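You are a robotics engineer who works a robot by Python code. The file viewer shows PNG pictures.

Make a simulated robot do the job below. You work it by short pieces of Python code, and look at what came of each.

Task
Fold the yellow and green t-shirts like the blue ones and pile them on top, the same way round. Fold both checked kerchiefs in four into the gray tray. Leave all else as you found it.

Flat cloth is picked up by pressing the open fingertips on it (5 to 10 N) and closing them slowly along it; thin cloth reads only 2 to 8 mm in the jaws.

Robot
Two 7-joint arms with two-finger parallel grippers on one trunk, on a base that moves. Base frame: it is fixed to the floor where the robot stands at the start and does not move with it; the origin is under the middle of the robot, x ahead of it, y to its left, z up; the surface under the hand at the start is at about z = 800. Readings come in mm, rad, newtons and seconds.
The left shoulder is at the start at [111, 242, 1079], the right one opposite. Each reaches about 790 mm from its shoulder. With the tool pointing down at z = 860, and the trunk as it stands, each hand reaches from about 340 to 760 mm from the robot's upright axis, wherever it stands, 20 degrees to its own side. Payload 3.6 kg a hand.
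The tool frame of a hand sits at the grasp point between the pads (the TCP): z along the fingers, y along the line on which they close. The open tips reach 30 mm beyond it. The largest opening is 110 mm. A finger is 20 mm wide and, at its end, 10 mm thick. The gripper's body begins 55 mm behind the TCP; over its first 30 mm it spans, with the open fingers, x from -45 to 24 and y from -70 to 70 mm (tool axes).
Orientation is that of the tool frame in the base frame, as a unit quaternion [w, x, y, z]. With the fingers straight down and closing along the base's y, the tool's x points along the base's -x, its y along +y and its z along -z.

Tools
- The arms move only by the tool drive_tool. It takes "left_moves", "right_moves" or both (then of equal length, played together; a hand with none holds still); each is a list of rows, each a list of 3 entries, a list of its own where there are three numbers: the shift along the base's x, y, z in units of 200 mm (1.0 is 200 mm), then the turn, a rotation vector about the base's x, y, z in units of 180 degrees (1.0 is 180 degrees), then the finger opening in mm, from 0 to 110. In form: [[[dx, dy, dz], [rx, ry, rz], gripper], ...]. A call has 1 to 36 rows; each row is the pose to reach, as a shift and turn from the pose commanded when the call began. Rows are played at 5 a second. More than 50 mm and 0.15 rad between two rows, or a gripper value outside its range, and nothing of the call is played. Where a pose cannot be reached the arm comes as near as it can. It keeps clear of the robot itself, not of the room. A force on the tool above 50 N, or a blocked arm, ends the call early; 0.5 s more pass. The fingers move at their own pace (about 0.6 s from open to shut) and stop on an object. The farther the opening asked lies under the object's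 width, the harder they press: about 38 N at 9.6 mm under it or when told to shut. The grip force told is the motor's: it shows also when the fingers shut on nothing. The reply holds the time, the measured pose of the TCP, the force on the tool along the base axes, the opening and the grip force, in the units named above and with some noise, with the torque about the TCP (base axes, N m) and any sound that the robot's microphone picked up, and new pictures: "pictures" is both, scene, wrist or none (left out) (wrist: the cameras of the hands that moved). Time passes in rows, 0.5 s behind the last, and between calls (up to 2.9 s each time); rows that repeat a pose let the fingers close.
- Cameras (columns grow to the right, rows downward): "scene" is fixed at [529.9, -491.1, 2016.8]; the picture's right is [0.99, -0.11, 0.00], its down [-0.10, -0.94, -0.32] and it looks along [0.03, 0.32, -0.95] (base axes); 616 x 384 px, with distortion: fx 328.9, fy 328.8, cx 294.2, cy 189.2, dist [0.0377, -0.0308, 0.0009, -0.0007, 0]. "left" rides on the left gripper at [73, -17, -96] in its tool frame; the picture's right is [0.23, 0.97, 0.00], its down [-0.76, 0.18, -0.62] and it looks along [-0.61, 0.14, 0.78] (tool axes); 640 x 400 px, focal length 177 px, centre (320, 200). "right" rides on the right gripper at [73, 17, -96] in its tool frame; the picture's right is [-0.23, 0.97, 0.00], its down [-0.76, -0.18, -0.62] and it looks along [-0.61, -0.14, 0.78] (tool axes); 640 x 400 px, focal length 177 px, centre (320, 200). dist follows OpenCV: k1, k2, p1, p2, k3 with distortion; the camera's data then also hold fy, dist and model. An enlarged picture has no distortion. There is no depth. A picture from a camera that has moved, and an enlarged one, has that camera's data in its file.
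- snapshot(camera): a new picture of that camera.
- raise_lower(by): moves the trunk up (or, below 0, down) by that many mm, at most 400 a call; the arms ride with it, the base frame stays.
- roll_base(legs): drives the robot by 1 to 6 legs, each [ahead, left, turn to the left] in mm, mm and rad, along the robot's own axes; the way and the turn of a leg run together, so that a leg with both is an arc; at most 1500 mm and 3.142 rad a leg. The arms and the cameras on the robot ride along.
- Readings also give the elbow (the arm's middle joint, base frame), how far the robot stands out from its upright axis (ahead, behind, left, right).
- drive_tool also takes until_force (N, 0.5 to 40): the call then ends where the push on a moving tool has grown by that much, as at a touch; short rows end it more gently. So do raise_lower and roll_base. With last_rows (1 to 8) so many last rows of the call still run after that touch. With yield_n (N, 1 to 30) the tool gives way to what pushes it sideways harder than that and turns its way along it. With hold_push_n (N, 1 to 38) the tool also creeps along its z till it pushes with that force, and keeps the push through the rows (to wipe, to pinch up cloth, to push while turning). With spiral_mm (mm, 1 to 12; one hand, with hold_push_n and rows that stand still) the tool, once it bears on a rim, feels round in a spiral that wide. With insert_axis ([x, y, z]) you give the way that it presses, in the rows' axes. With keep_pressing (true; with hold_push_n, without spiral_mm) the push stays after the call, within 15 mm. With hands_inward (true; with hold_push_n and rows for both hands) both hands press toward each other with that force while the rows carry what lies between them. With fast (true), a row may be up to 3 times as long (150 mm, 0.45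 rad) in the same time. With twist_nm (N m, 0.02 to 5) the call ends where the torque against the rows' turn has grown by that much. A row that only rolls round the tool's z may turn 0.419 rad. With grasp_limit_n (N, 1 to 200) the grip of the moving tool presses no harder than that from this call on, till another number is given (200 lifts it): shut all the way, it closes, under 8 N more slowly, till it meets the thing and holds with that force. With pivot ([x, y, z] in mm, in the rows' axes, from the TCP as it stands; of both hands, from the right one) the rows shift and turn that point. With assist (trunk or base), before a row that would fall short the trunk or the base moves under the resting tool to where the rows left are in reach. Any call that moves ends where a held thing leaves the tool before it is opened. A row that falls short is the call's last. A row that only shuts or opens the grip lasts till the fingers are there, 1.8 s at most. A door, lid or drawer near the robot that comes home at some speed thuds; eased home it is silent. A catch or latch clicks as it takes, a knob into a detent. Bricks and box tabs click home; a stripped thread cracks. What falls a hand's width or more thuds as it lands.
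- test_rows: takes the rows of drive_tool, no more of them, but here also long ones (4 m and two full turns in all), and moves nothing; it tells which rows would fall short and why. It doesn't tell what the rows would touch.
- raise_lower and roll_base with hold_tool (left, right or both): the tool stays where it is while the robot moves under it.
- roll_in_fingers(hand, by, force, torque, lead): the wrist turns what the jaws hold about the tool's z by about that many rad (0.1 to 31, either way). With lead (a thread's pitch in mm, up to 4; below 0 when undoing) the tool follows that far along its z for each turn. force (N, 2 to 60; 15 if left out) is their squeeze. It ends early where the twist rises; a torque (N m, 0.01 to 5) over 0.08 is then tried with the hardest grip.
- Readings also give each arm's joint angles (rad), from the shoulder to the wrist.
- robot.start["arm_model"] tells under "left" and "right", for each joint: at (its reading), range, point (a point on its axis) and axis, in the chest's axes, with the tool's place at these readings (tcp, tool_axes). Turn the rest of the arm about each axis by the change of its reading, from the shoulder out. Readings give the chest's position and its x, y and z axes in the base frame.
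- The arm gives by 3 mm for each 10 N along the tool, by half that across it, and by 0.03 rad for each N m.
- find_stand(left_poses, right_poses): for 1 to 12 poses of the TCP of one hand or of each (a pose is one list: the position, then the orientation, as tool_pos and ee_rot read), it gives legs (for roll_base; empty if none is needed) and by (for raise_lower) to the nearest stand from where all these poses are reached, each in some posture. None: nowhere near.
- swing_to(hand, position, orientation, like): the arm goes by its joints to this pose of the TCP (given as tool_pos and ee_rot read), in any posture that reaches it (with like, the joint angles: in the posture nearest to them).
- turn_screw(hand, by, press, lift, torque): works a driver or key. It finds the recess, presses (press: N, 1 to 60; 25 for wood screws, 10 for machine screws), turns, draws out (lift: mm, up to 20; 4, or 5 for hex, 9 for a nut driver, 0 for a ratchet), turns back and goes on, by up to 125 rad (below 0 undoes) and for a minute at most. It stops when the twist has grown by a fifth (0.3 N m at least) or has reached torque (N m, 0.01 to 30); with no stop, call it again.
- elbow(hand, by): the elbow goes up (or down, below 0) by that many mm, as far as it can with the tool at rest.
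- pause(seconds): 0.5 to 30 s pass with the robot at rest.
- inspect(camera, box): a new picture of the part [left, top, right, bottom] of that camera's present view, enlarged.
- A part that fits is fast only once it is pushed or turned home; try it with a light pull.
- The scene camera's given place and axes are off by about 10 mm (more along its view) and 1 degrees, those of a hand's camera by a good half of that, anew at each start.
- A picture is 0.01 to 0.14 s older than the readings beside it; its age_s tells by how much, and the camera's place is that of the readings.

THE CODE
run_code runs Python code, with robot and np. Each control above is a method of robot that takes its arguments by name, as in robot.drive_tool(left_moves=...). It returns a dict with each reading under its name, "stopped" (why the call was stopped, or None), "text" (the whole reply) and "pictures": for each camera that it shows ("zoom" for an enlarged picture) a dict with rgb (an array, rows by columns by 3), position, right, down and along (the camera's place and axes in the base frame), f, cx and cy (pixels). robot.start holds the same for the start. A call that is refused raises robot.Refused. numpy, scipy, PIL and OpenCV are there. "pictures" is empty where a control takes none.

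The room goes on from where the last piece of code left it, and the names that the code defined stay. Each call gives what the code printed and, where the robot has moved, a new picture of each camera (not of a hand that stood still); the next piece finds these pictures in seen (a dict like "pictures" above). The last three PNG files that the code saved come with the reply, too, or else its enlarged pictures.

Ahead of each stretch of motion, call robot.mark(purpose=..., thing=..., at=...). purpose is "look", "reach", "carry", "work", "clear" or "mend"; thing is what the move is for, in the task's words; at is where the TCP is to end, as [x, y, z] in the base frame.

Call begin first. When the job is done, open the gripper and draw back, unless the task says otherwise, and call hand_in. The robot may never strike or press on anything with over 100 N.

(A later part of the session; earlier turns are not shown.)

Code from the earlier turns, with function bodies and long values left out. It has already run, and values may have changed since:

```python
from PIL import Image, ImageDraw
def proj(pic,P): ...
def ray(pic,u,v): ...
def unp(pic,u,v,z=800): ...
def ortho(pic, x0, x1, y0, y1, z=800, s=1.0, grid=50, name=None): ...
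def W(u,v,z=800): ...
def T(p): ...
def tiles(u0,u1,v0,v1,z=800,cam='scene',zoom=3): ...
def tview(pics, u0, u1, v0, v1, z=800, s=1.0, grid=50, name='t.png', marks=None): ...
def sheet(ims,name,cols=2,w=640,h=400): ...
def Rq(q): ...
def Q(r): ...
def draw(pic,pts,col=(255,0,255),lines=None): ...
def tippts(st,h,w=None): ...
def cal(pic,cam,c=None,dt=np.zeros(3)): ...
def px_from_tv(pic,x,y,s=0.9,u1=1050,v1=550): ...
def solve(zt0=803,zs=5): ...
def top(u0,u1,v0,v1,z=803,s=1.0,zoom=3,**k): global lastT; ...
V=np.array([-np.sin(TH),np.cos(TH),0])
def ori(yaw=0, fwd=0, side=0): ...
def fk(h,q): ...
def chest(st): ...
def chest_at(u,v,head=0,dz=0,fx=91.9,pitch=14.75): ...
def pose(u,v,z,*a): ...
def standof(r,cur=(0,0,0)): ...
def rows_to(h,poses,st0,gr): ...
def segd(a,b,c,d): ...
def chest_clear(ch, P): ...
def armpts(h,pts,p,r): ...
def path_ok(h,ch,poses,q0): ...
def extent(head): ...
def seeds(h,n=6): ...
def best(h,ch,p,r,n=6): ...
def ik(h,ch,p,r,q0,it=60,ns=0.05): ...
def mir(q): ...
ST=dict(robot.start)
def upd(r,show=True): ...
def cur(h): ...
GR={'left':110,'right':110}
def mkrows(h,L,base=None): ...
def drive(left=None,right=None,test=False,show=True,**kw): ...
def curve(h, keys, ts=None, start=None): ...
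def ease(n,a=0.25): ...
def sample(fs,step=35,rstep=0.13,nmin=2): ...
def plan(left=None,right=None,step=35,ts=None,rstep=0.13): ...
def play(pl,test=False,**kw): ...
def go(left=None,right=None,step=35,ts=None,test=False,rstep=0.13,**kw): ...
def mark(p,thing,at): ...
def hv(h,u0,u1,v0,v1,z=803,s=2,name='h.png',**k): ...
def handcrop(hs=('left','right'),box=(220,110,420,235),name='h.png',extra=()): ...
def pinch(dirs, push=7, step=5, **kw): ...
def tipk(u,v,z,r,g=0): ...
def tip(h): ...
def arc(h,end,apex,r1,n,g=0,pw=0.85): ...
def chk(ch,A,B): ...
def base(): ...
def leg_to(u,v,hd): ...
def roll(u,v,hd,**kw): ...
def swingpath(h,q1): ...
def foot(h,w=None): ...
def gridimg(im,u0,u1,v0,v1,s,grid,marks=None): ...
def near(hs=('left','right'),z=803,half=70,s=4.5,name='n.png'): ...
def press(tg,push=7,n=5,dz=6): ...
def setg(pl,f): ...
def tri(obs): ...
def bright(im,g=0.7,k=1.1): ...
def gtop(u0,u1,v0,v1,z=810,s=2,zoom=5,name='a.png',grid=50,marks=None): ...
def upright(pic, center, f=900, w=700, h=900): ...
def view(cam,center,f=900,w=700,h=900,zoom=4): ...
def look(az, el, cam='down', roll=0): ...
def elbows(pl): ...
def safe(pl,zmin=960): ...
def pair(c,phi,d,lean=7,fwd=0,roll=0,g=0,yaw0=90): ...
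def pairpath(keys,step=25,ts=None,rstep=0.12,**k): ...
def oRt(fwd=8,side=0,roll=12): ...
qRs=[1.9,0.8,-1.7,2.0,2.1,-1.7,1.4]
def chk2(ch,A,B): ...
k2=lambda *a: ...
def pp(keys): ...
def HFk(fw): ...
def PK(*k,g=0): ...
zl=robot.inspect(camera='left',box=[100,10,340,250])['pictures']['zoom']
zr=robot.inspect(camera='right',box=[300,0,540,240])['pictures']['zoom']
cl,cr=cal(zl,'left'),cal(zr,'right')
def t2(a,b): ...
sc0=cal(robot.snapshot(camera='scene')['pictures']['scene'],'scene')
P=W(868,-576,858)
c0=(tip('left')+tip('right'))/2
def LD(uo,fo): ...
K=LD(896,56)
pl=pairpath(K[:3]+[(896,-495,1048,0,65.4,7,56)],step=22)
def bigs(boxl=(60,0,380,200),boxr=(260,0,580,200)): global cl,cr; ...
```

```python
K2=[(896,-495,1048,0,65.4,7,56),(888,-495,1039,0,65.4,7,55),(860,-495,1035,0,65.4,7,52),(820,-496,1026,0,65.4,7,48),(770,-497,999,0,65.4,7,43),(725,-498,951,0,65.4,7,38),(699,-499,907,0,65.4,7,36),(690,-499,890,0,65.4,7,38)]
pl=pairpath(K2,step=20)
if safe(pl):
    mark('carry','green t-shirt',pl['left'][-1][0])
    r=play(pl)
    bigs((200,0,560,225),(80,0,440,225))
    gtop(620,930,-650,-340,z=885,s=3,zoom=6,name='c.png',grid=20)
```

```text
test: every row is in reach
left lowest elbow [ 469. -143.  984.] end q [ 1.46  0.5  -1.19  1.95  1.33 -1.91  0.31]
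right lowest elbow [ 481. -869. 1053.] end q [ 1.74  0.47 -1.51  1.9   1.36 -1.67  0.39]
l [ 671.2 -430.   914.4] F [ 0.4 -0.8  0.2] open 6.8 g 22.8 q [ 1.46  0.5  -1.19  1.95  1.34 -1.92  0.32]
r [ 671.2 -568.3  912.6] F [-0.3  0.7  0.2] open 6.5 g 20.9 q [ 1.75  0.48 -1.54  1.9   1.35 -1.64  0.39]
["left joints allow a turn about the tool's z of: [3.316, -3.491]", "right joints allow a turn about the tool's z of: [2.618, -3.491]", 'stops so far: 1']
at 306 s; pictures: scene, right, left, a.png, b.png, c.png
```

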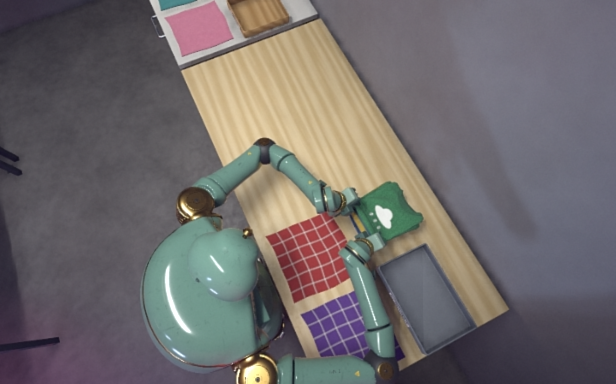

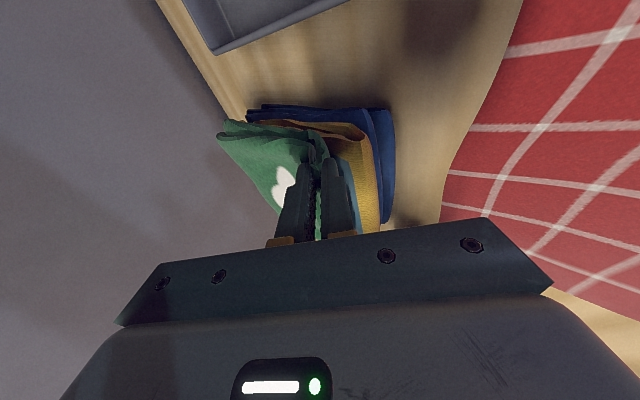

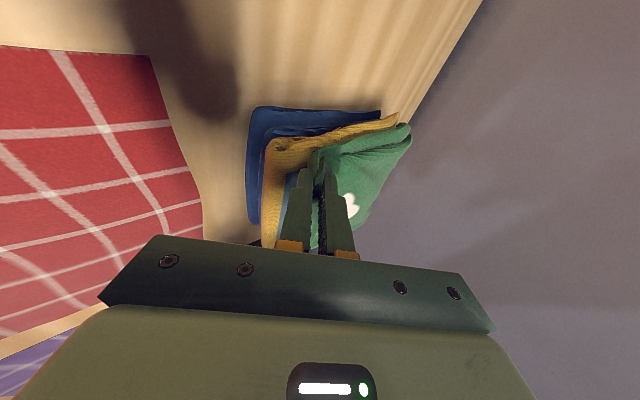

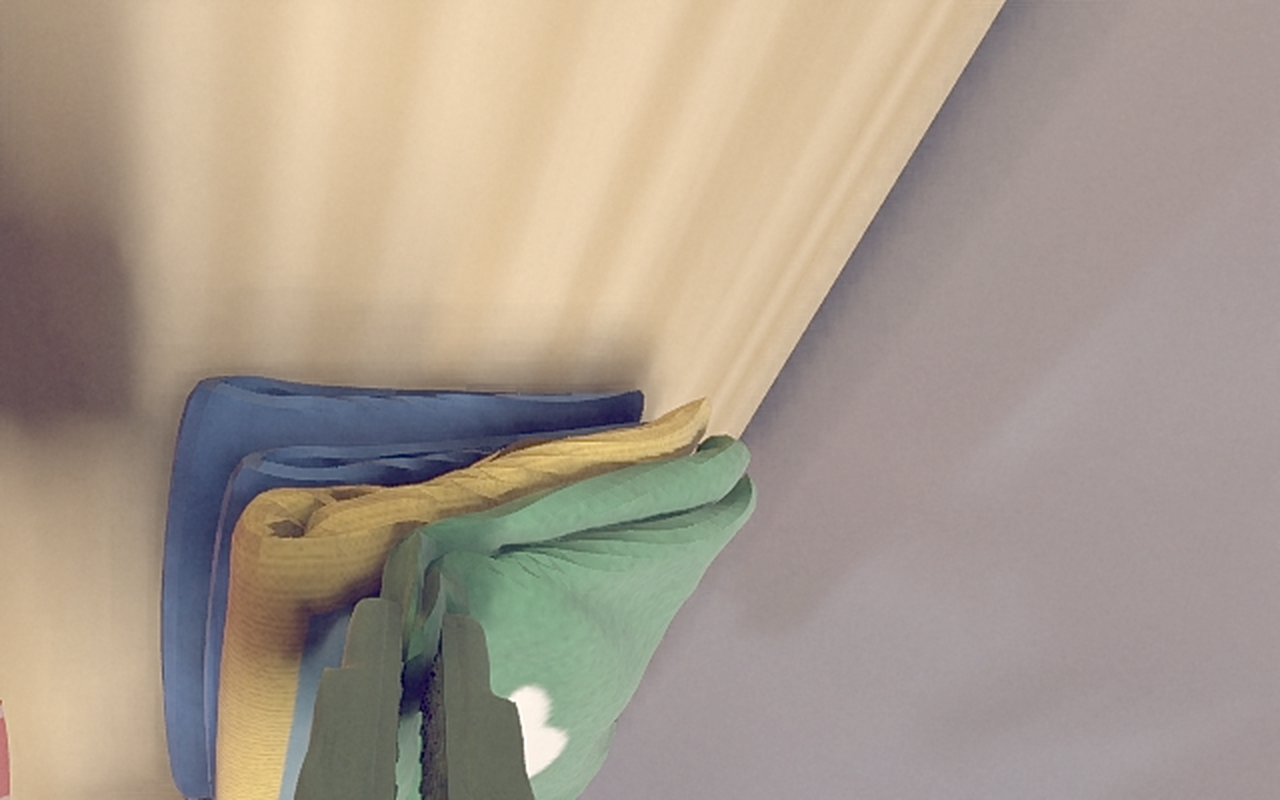

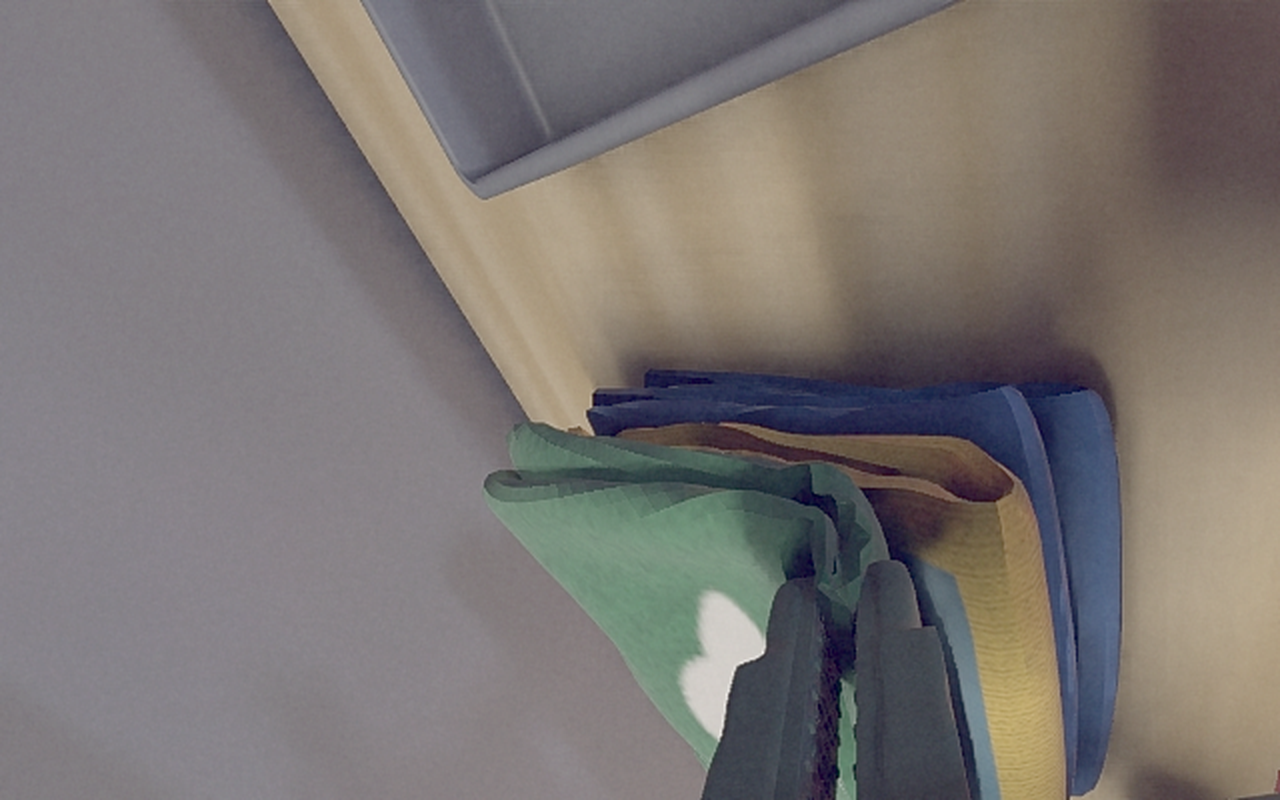

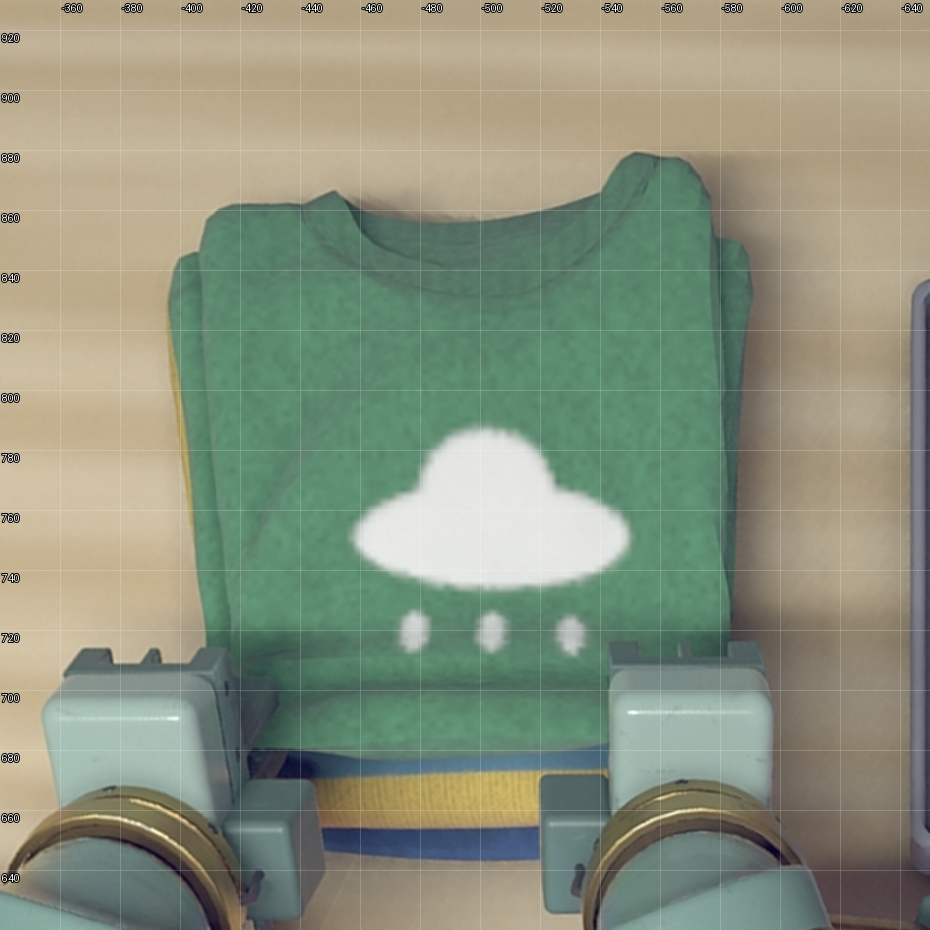

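```python
print([k for k in ST.keys()])
print({k:ST[k] for k in ST if 'out' in k})
st=cal(robot.start['pictures']['scene'],'scene')
im=tview([st],300,900,-1000,-330,801,1.5,name=None)
Image.fromarray(gridimg(bright(im,0.75,1.0),300,900,-1000,-330,1.5,50,None)).save('a.png')
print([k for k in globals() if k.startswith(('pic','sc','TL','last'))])
```

```text
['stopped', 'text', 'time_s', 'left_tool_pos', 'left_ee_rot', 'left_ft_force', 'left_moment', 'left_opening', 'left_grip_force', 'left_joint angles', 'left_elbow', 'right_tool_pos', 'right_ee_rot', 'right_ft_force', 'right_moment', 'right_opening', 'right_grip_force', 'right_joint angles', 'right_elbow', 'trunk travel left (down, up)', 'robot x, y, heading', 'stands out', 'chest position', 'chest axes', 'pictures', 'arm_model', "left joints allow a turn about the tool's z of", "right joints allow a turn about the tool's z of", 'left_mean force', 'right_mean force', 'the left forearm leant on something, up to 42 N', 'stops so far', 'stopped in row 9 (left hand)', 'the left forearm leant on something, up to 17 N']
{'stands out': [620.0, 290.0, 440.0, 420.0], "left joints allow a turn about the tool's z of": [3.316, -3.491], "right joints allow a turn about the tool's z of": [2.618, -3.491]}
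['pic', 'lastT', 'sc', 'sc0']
at 306 s; pictures: a.png
```

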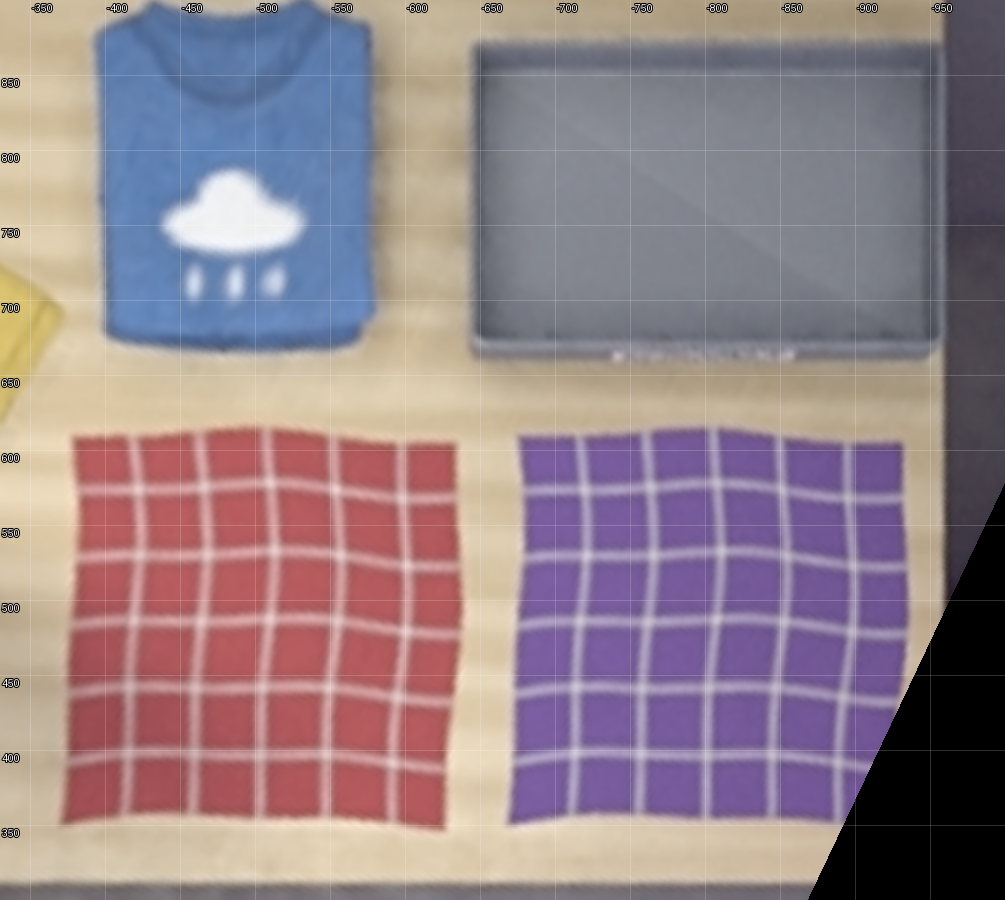

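```python
print(ST['trunk travel left (down, up)'],qRs)
def F1(vs,ve,u,fw,s0,s1):
    return [k2(u,vs,800,ori(0,fw,s0)),k2(u,vs-45,885,ori(0,fw,s0+(s1-s0)*.2)),k2(u,(vs+ve)/2,905,ori(0,fw,(s0+s1)/2)),k2(u,ve+40,880,ori(0,fw,s0+(s1-s0)*.85)),k2(u,ve,810,ori(0,fw,s1)),k2(u,ve-30,825,ori(0,fw,s1))]
import itertools
for role in ('Lnear','Rnear'):
  for u0 in (20,50,86):
    for v0 in (-470,-508,-545):
      out=[]
      for hd in (-10,0,10):
        N=F1(-398,-610,361,-12,0,20); Fa=F1(-404,-617,597,5,0,30)
        out.append(chk2(chest_at(u0,v0,hd),*((N,Fa) if role=='Lnear' else (Fa,N))))
      print(role,u0,v0,out)
```

```text
[-196.0, 567.0] [1.9, 0.8, -1.7, 2.0, 2.1, -1.7, 1.4]
Lnear 20 -470 ['  0, 29 c 45 d125', ' 67,  0 c 48 d154', '206,  0 c 34 d164']
Lnear 20 -508 ['  0, 81 c 39 d134', ' 28,  0 c 48 d151', '102,  0 c 34 d163']
Lnear 20 -545 ['  0,133 c 33 d143', '  0,  7 c 48 d147', ' 70,  0 c 40 d161']
Lnear 50 -470 ['  0,  0 c 17 d136', ' 76,  0 c 19 d161', '191,  0 c  6 d170']
Lnear 50 -508 ['  9, 60 c 11 d144', ' 30,  0 c 19 d159', '127,  0 c  5 d170']
Lnear 50 -545 [' 23,120 c  4 d147', '  0,  0 c 19 d156', ' 67,  0 c 11 d168']
Lnear 86 -470 [' 17,  0 c-17 d144', ' 92,  0 c-16 d165', '187,  0 c-25 d171']
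Lnear 86 -508 [' 39, 28 c-24 d132', ' 37,  0 c-16 d166', ' 95,  0 c-25 d171']
Lnear 86 -545 [' 56,101 c-25 d128', ' 11,  0 c-16 d155', ' 58,  0 c-23 d171']
Rnear 20 -470 [' 76,  0 c 45 d130', '192,  0 c 48 d134', '305,  9 c 34 d126']
Rnear 20 -508 [' 40,  0 c 39 d123', '135,  0 c 48 d136', '258,  9 c 34 d115']
Rnear 20 -545 ['  3, 40 c 33 d122', ' 92,  0 c 48 d122', '214,  4 c 40 d117']
Rnear 50 -470 [' 77,  0 c 17 d147', '174,  0 c 19 d148', '308, 39 c  6 d141']
Rnear 50 -508 [' 30,  0 c 11 d138', '138,  0 c 19 d136', '257, 39 c  5 d129']
Rnear 50 -545 ['  0, 38 c  4 d142', ' 78,  0 c 19 d138', '197, 34 c 11 d132']
Rnear 86 -470 [' 70,  0 c-17 d160', '181, 35 c-16 d130', '302, 75 c-25 d123']
Rnear 86 -508 ['  8,  0 c-24 d153', '128, 32 c-16 d138', '245, 75 c-25 d133']
Rnear 86 -545 ['  0, 36 c-25 d159', ' 56, 23 c-16 d145', '191, 68 c-23 d127']
at 306 s; pictures: none, as the robot has not moved
```

```python
for u0 in (15,25,35):
    for v0,hd in ((-545,0),(-555,0),(-525,-3),(-510,-5),(-490,-8)):
        print(u0,v0,hd,[chk2(chest_at(u0,v0,hd),F1(-398,-610,361,fn,0,20),F1(-404,-617,597,ff,0,30)) for fn,ff in ((0,5),(-4,8),(-8,8))])
def TR(vc,fe): return pp([(690,vc,1085,0,55,10,36),(705,vc,1030,0,55,10,36),(760,vc,975,0,55,10,38),(815,vc,930,0,55,10,42),(770,vc,880,0,55,10,30),(715,vc,825,0,55,10,fe),(690,vc,850,0,55,10,fe)])
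print()
for u0 in (25,45,65,85):
    print(u0,[[chk2(chest_at(u0,v0,0),*TR(vc,15)) for v0,vc in ((-745,-745),(-790,-745),(-840,-878))]])
```

```text
15 -545 0 ['  0, 10 c 29 d180', '  0,  4 c 37 d162', '  0,  4 c 45 d151']
15 -555 0 ['  0, 30 c 29 d185', '  0, 16 c 37 d169', '  0, 16 c 45 d156']
15 -525 -3 ['  0, 22 c 29 d175', '  0,  7 c 36 d161', '  0,  7 c 44 d150']
15 -510 -5 ['  0, 27 c 28 d169', '  0,  9 c 35 d155', '  0,  9 c 43 d146']
15 -490 -8 ['  1, 36 c 26 d156', '  0, 25 c 34 d147', '  0, 25 c 41 d137']
25 -545 0 ['  0,  5 c 20 d183', '  0,  0 c 27 d166', '  0,  0 c 35 d155']
25 -555 0 ['  2, 18 c 20 d188', '  0,  7 c 27 d168', '  0,  7 c 35 d154']
25 -525 -3 ['  4,  8 c 19 d177', '  0,  2 c 27 d163', '  0,  2 c 35 d152']
25 -510 -5 ['  6,  9 c 18 d173', '  0,  3 c 26 d159', '  0,  3 c 34 d149']
25 -490 -8 ['  9, 27 c 17 d162', '  0,  7 c 24 d150', '  0,  7 c 32 d141']
35 -545 0 ['  8,  0 c 10 d180', '  0,  0 c 17 d172', '  0,  0 c 25 d158']
35 -555 0 [' 12,  8 c 10 d178', '  0,  2 c 17 d171', '  0,  2 c 25 d157']
35 -525 -3 [' 13,  2 c 10 d172', '  0,  0 c 17 d168', '  0,  0 c 25 d156']
35 -510 -5 [' 15,  3 c  9 d168', '  1,  0 c 16 d162', '  0,  0 c 24 d152']
35 -490 -8 [' 18,  8 c  7 d163', '  5,  1 c 14 d154', '  0,  1 c 22 d144']

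25 [['  0,  0 c163 d120', '  0,  0 c148 d120', '  0,  0 c150 d120']]
45 [['  0,  0 c156 d120', '  0,  0 c146 d120', '  0,  0 c148 d120']]
65 [['  0,  0 c148 d120', '  0,  0 c139 d120', '  0,  0 c140 d120']]
85 [['  0,  0 c139 d120', '  0,  0 c131 d120', '  0,  0 c132 d120']]
at 306 s; pictures: none, as the robot has not moved
```

```python
rel=[PK(685,-499,888,0,65.4,7,38,g=0),PK(683,-499,889,0,65.4,7,38,g=16),PK(678,-499,891,0,65.4,7,39,g=26),PK(667,-499,894,0,65.4,7,40,g=28),PK(652,-499,899,0,65.4,7,40,g=28),PK(636,-499,909,0,66,7,38,g=28)]
fl=curve('left',[tipk(590,-415,930,ori(-72,26,-5),26),tipk(520,-375,935,ori(-40,10,-2),24)],ts=[0.45,1],start=rel[-1]['left'])
fr=curve('right',[tipk(612,-560,932,ori(72,28,5),26),tipk(610,-520,945,ori(40,16,2),24)],ts=[0.45,1],start=rel[-1]['right'])
o=sample([fl,fr],35,0.13)
pl={'left':[k['left'] for k in rel]+o[0],'right':[k['right'] for k in rel]+o[1]}
if safe(pl):
    mark('clear','green t-shirt',o[0][-1][0])
    r=play(pl)
    mark('reach','red checked kerchief',W(361,-390,860))
    r=roll(27,-541,0)
    gtop(300,930,-700,-330,z=801,s=1.6,zoom=5,name='a.png',grid=50)
    gtop(620,930,-650,-340,z=885,s=3,zoom=6,name='c.png',grid=20)
```

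```text
test: every row is in reach
left lowest elbow [ 468. -142.  984.] end q [ 1.88  0.72 -1.36  2.25  2.3  -2.09  1.55]
right lowest elbow [ 480. -870. 1058.] end q [ 2.05  0.28 -1.59  1.76  2.1  -1.83  1.35]
l [ 514.9 -374.1  964.7] F [ 0.2 -0.1  0.2] open 26.0 g 0.0 q [ 1.91  0.73 -1.39  2.25  2.29 -2.06  1.53]
r [ 601.7 -521.1  974.3] F [0.  0.1 0. ] open 25.5 g 0.1 q [ 2.06  0.28 -1.6   1.76  2.1  -1.82  1.35]
["left joints allow a turn about the tool's z of: [5.061, -2.269]", "right joints allow a turn about the tool's z of: [2.618, -4.887]", 'stops so far: 1']
l [ 455.2 -402.9  963.4] F [ 0.1 -0.3  0. ] open 26.0 g 0.1 q [ 1.91  0.73 -1.39  2.25  2.29 -2.06  1.53]
r [ 543.5 -549.3  973. ] F [ 0.1  0.3 -0.4] open 25.5 g 0.1 q [ 2.06  0.28 -1.6   1.76  2.09 -1.82  1.35]
['stops so far: 1']
base [  22.7 -540.6    0. ] chest [ 117. -540. 1084.]
at 311 s; pictures: scene, right, left, a.png, c.png
```

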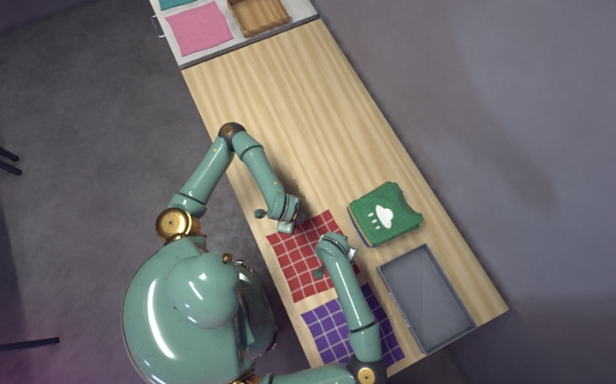

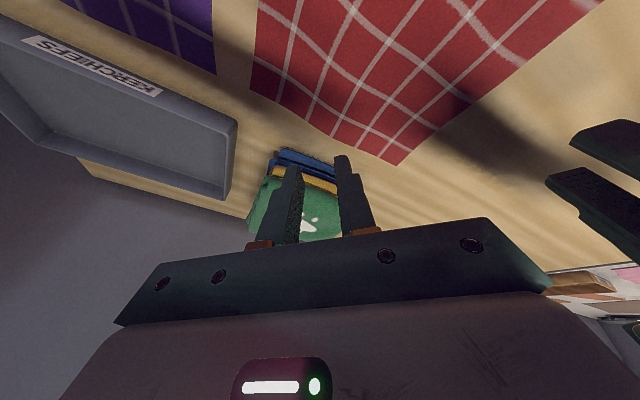

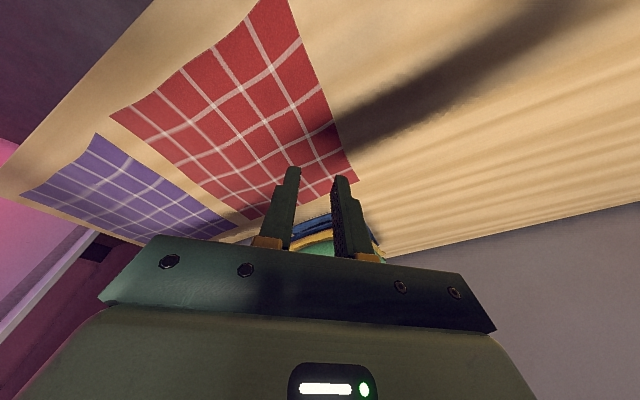

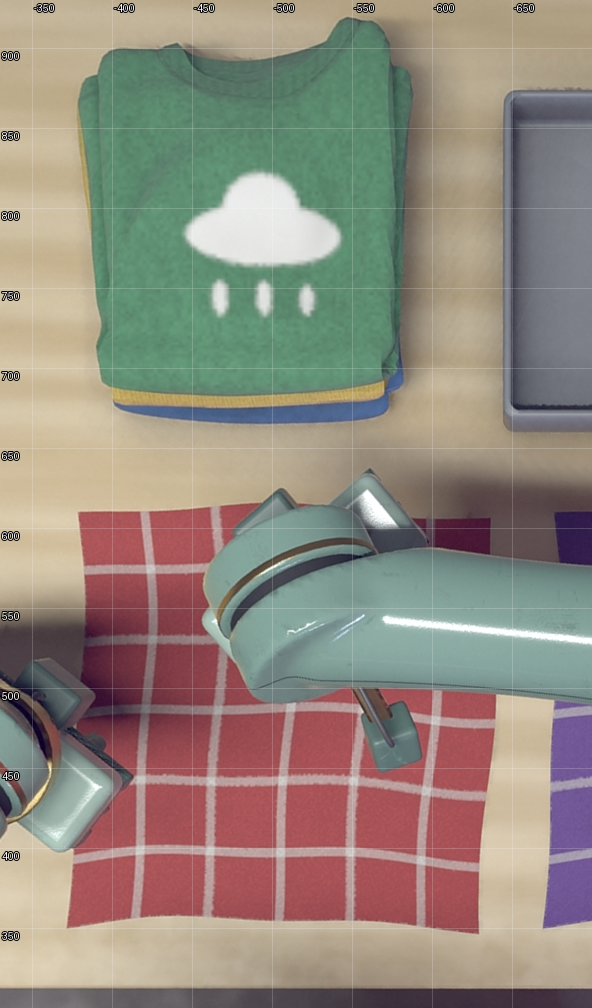

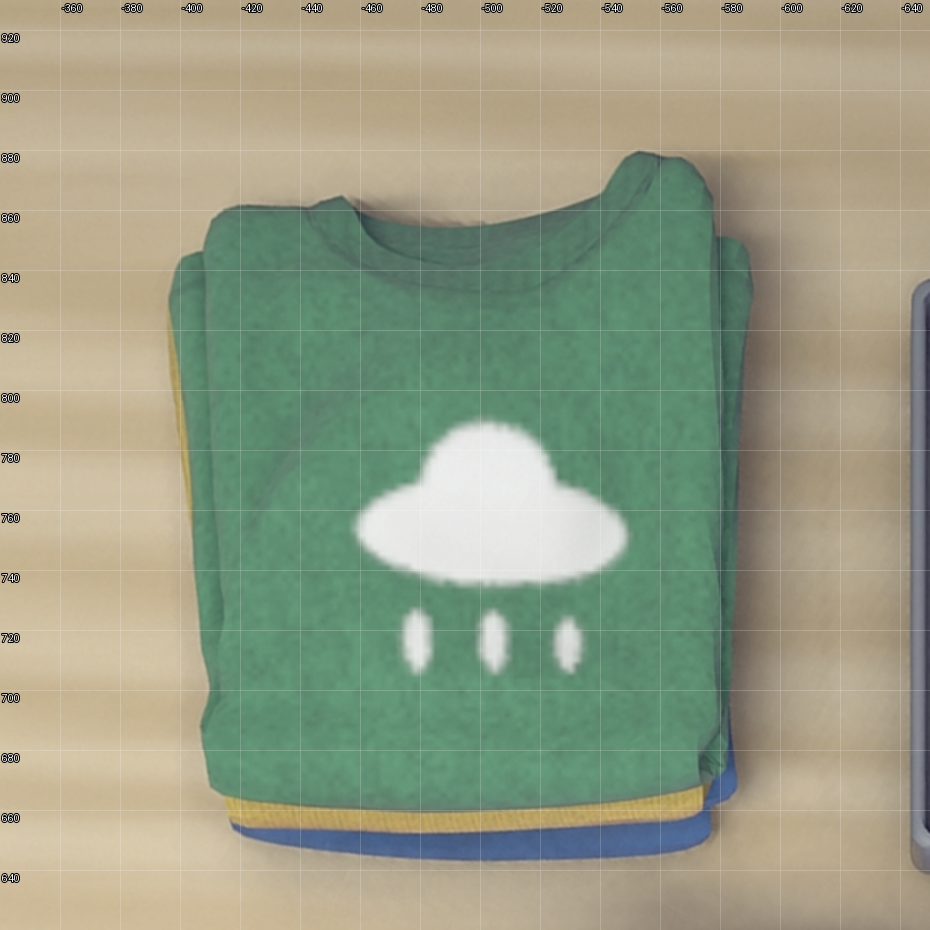

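```python
pl_=cal(robot.snapshot(camera='left')['pictures']['left'],'left')
pr_=cal(robot.snapshot(camera='right')['pictures']['right'],'right')
b=(320,640,-690,-340)
sheet([gridimg(bright(tview([pl_],*b,801,2,name=None),0.75,1.0),*b,2,20,None),gridimg(bright(tview([pr_],*b,801,2,name=None),0.75,1.0),*b,2,20,None)],'b.png',w=700,h=640)
zr=robot.inspect(camera='right',box=[0,20,288,200])['pictures']['zoom']; cr=cal(zr,'right')
Image.fromarray(bright(zr['rgb'],0.6,1.0)).resize((1280,800),Image.LANCZOS).save('a.png')
gtop(630,900,-990,-620,z=801,s=3,zoom=6,name='c.png',grid=20)
```

```text
at 311 s; pictures: b.png, a.png, c.png
```

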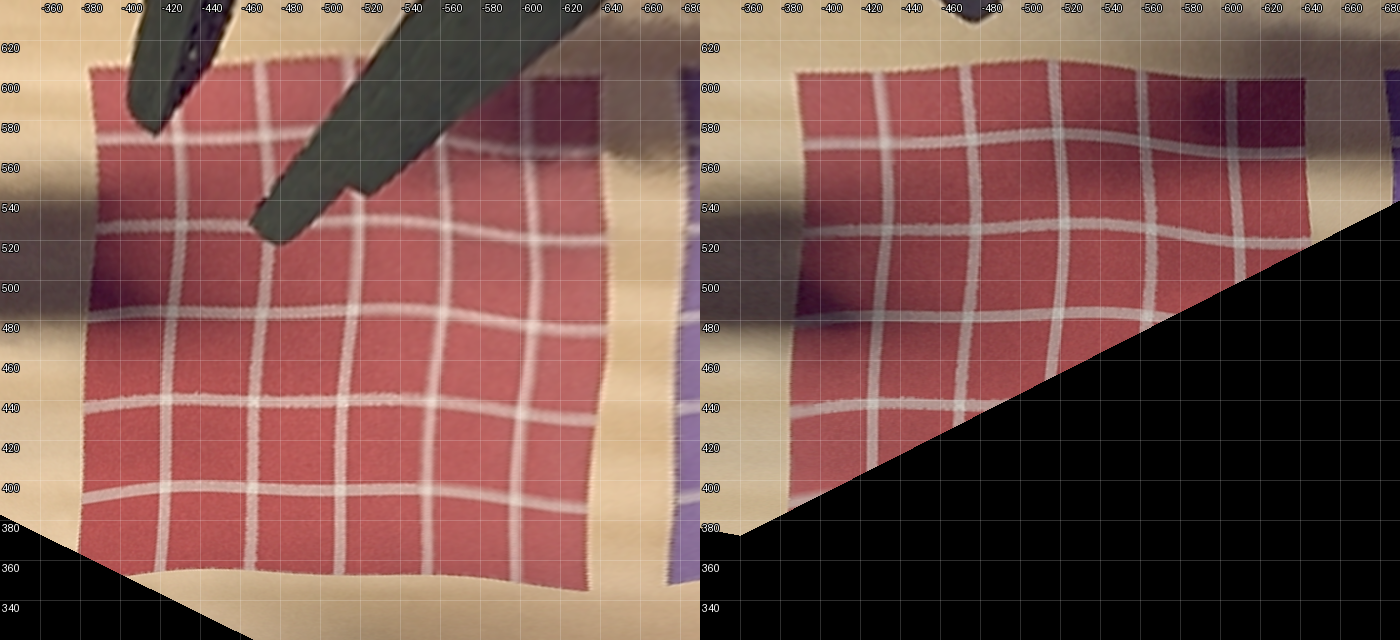

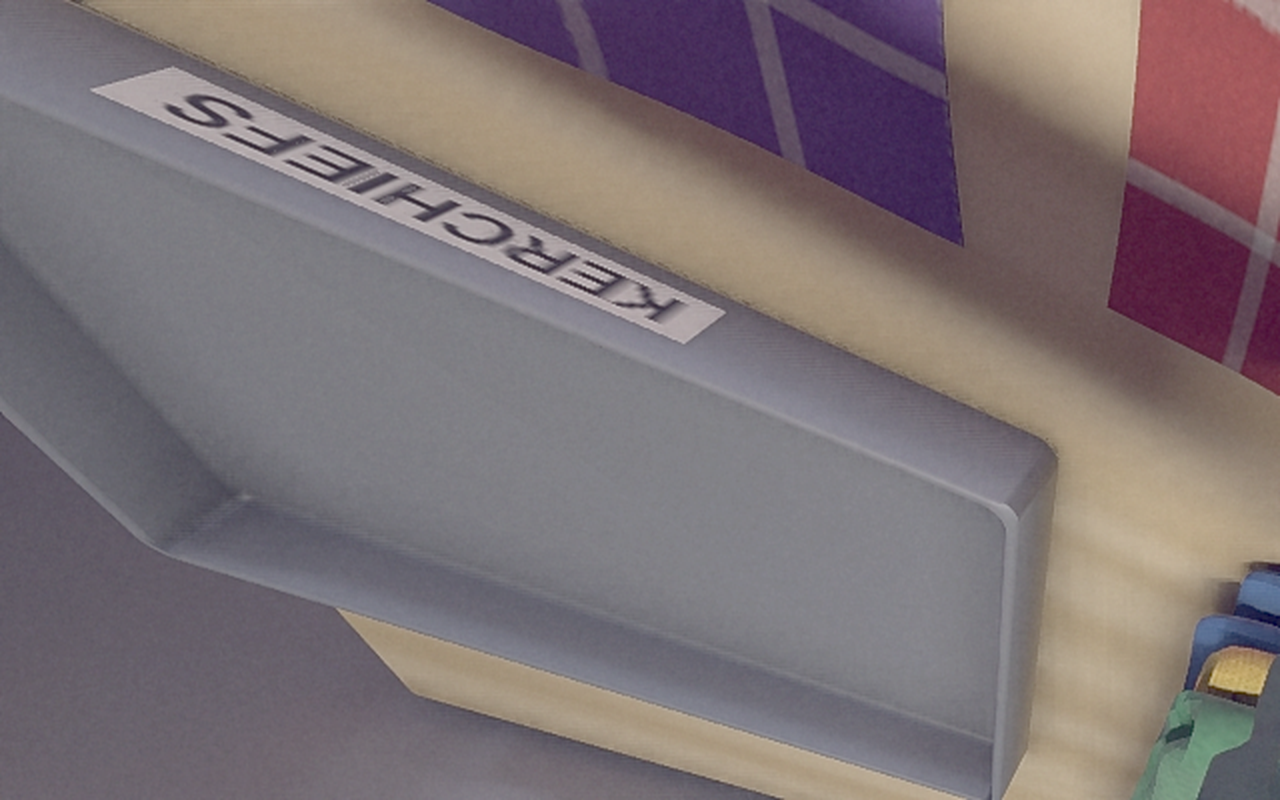

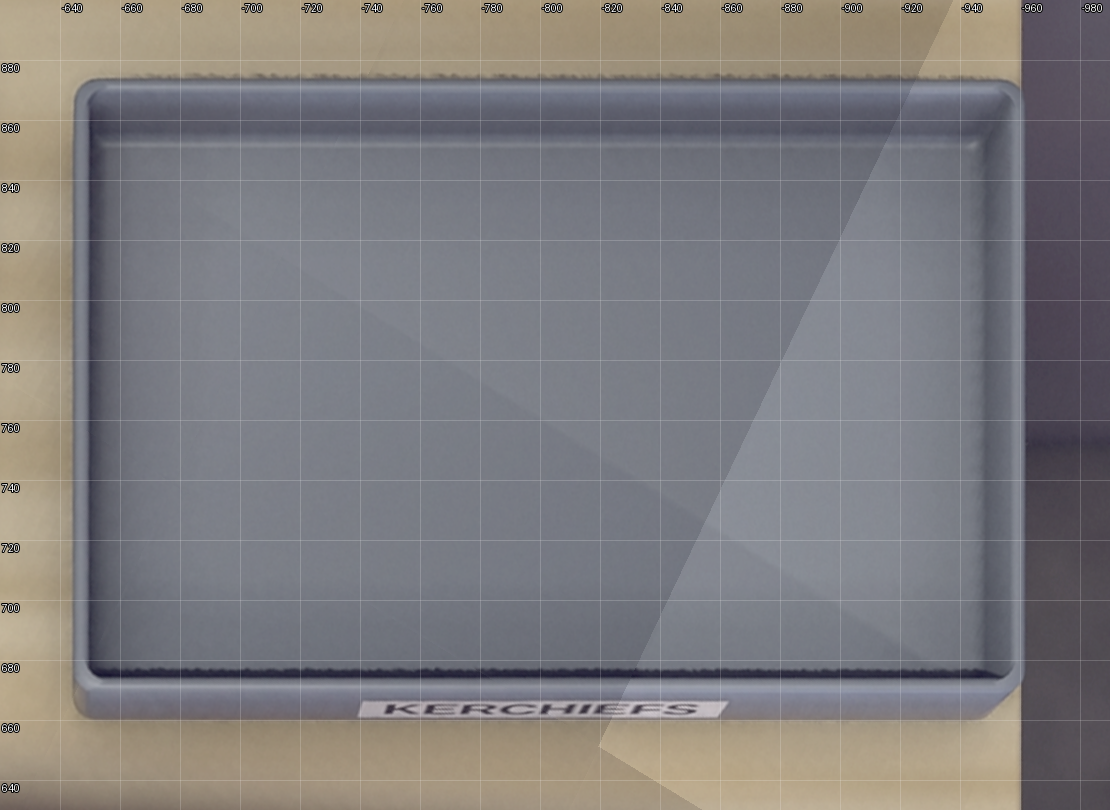

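```python
mark('reach','red checked kerchief',W(360,-390,848))
pl=plan(left=[tipk(385,-392,870,ori(-10,0,0),27),tipk(359,-390.5,818,ori(-1.5,-4,0),27)],
        right=[tipk(585,-430,875,ori(8,10,0),27),tipk(592,-400,818,ori(-1.5,8,0),27)],ts=[0.62,1],step=32)
if safe(pl):
    r=play(pl); near(z=801,half=50,s=6.3)
```

```text
test: every row is in reach
left lowest elbow [ 378. -102. 1056.] end q [ 1.75  0.77 -1.66  2.45  2.06 -1.83  2.23]
right lowest elbow [ 420. -650. 1072.] end q [ 1.82 -0.34 -1.75  0.82  2.06 -1.65  1.7 ]
l [ 359.6 -391.2  848.3] F [ 0.3 -0.1  0.2] open 26.0 g 0.1 q [ 1.75  0.77 -1.66  2.45  2.07 -1.83  2.23]
r [ 586.5 -400.2  848.6] F [-0.1  0.4 -0.2] open 25.5 g 0.1 q [ 1.82 -0.34 -1.75  0.82  2.05 -1.65  1.7 ]
["left joints allow a turn about the tool's z of: [5.76, -0.873]", "right joints allow a turn about the tool's z of: [1.396, -4.712]", 'stops so far: 1']
at 313 s; pictures: scene, right, left, n.png
```

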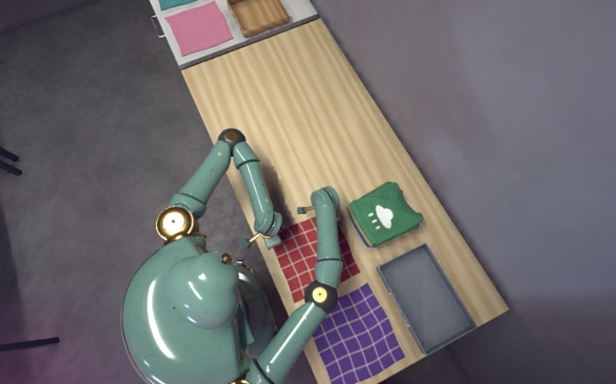

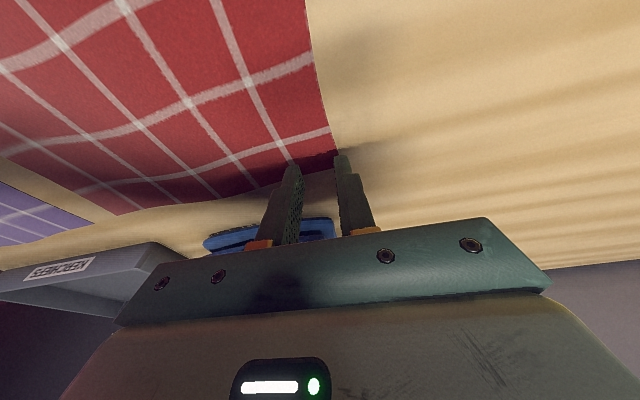

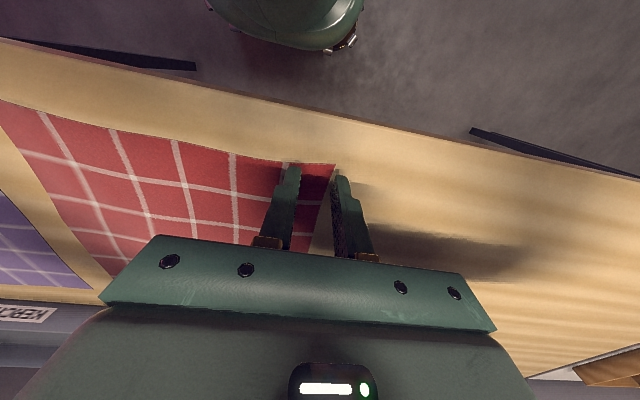

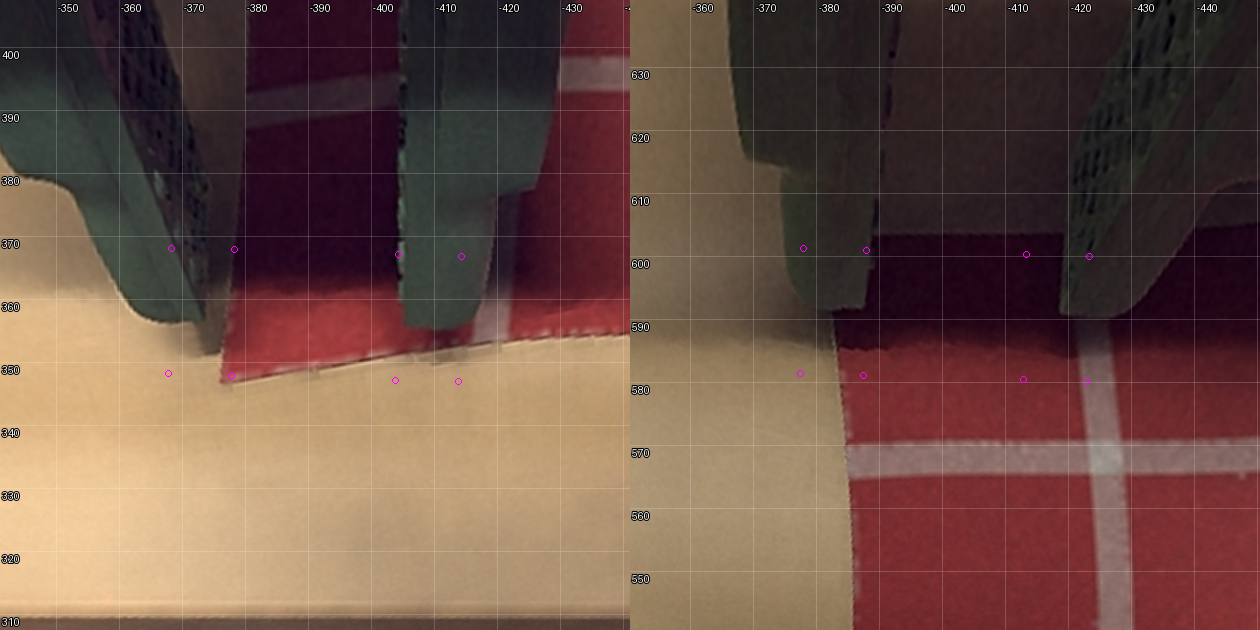

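```python
GR['left']=26;GR['right']=25.5
mark('reach','red checked kerchief',W(364,-387.5,830))
r=press({'left':(362,-387.5,799,ori(-1.5,-4,0)),'right':(592,-392.8,799,ori(-1.5,8,0))})
print(tip('left'),tip('right'))
handcrop(name='g.png')
mark('work','red checked kerchief',W(364,-399,830))
r=pinch({'left':-V,'right':-V},step=4)
print(tip('left'),tip('right'))
handcrop()
```

```text
l [ 363.5 -387.7  829.8] F [ 1.7 -0.2  7.5] open 26.0 g 0.1 q [ 1.69  0.79 -1.68  2.43  1.99 -1.82  2.19]
r [ 588.3 -392.5  829.9] F [-0.1 -0.1  6.7] open 25.5 g 0.0 q [ 1.77 -0.4  -1.76  0.72  2.01 -1.62  1.65]
["left joints allow a turn about the tool's z of: [5.76, -0.873]", "right joints allow a turn about the tool's z of: [1.396, -4.712]", 'stops so far: 1']
[ 361.525 -387.879  799.865] [ 592.582 -392.555  800.211]
l [ 363.5 -397.9  830. ] F [1.9 1.2 5.1] open 1.8 g 24.4 q [ 1.7   0.74 -1.69  2.42  1.99 -1.82  2.23]
r [ 587.6 -402.5  829.7] F [-1.3  1.6  6.1] open 2.0 g 18.1 q [ 1.78 -0.34 -1.76  0.81  2.01 -1.62  1.68]
["left joints allow a turn about the tool's z of: [5.76, -0.873]", "right joints allow a turn about the tool's z of: [1.396, -4.712]", 'stops so far: 1']
[ 361.56  -397.916  800.064] [ 591.747 -402.433  799.989]
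at 317 s; pictures: scene, right, left, g.png, h.png
```

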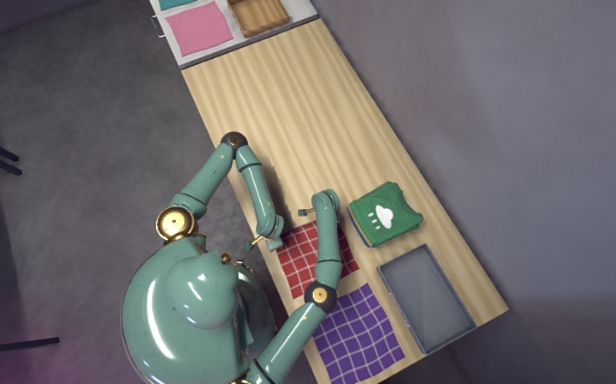

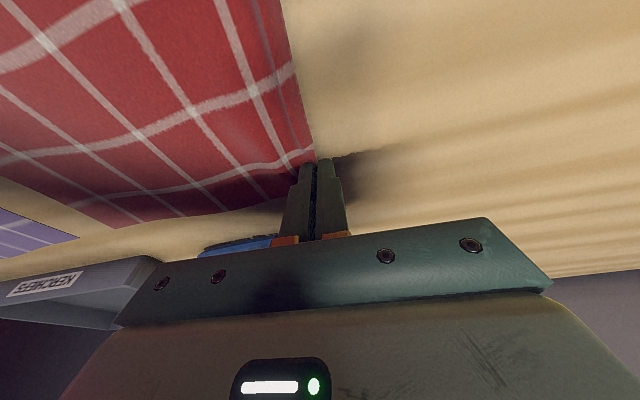

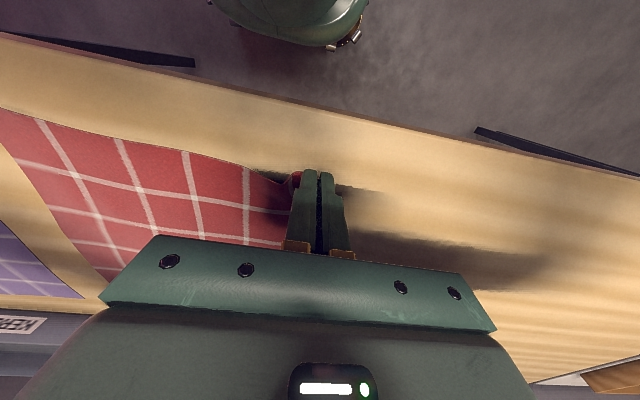

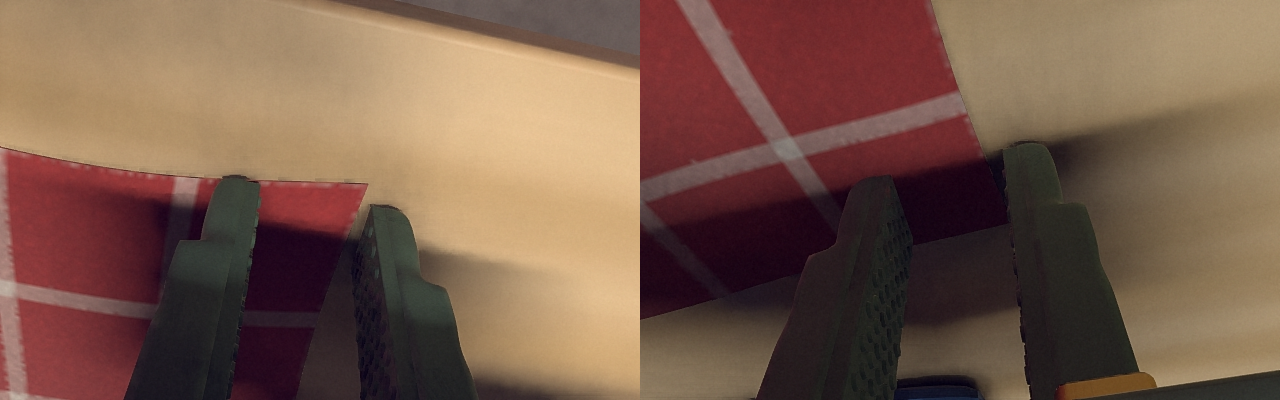

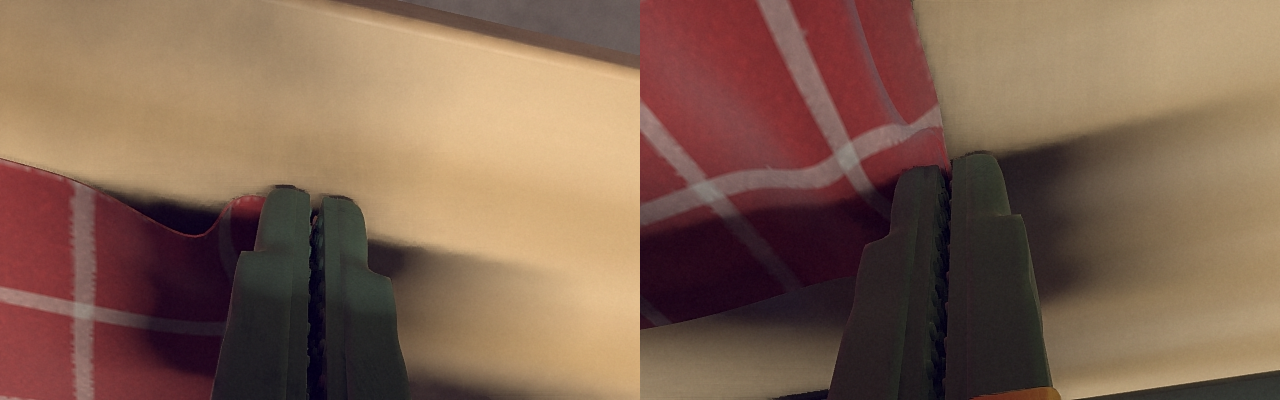

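```python
mark('work','red checked kerchief',W(364,-402,865))
r=drive(left=[tipk(361.5,-398,812,ori(-1.5,-4,0)),tipk(361.5,-402,836,ori(-1.5,-4,1))],right=[tipk(592,-402.5,812,ori(-1.5,8,0)),tipk(592,-406.5,836,ori(-1.5,8,1))])
handcrop(box=(200,90,440,240))
gtop(300,660,-700,-330,z=801,s=2.4,zoom=5,name='a.png',grid=50)
```

```text
l [ 363.8 -403.7  863.6] F [ 1.6 -0.2  0.1] open 1.8 g 24.2 q [ 1.82  0.71 -1.67  2.42  2.14 -1.83  2.27]
r [ 588.6 -408.4  863.4] F [-1.2 -0.   0.1] open 2.0 g 17.4 q [ 1.84 -0.3  -1.72  0.88  2.06 -1.67  1.73]
["left joints allow a turn about the tool's z of: [5.934, -1.396]", "right joints allow a turn about the tool's z of: [1.396, -4.712]", 'stops so far: 1']
at 318 s; pictures: scene, right, left, h.png, a.png
```

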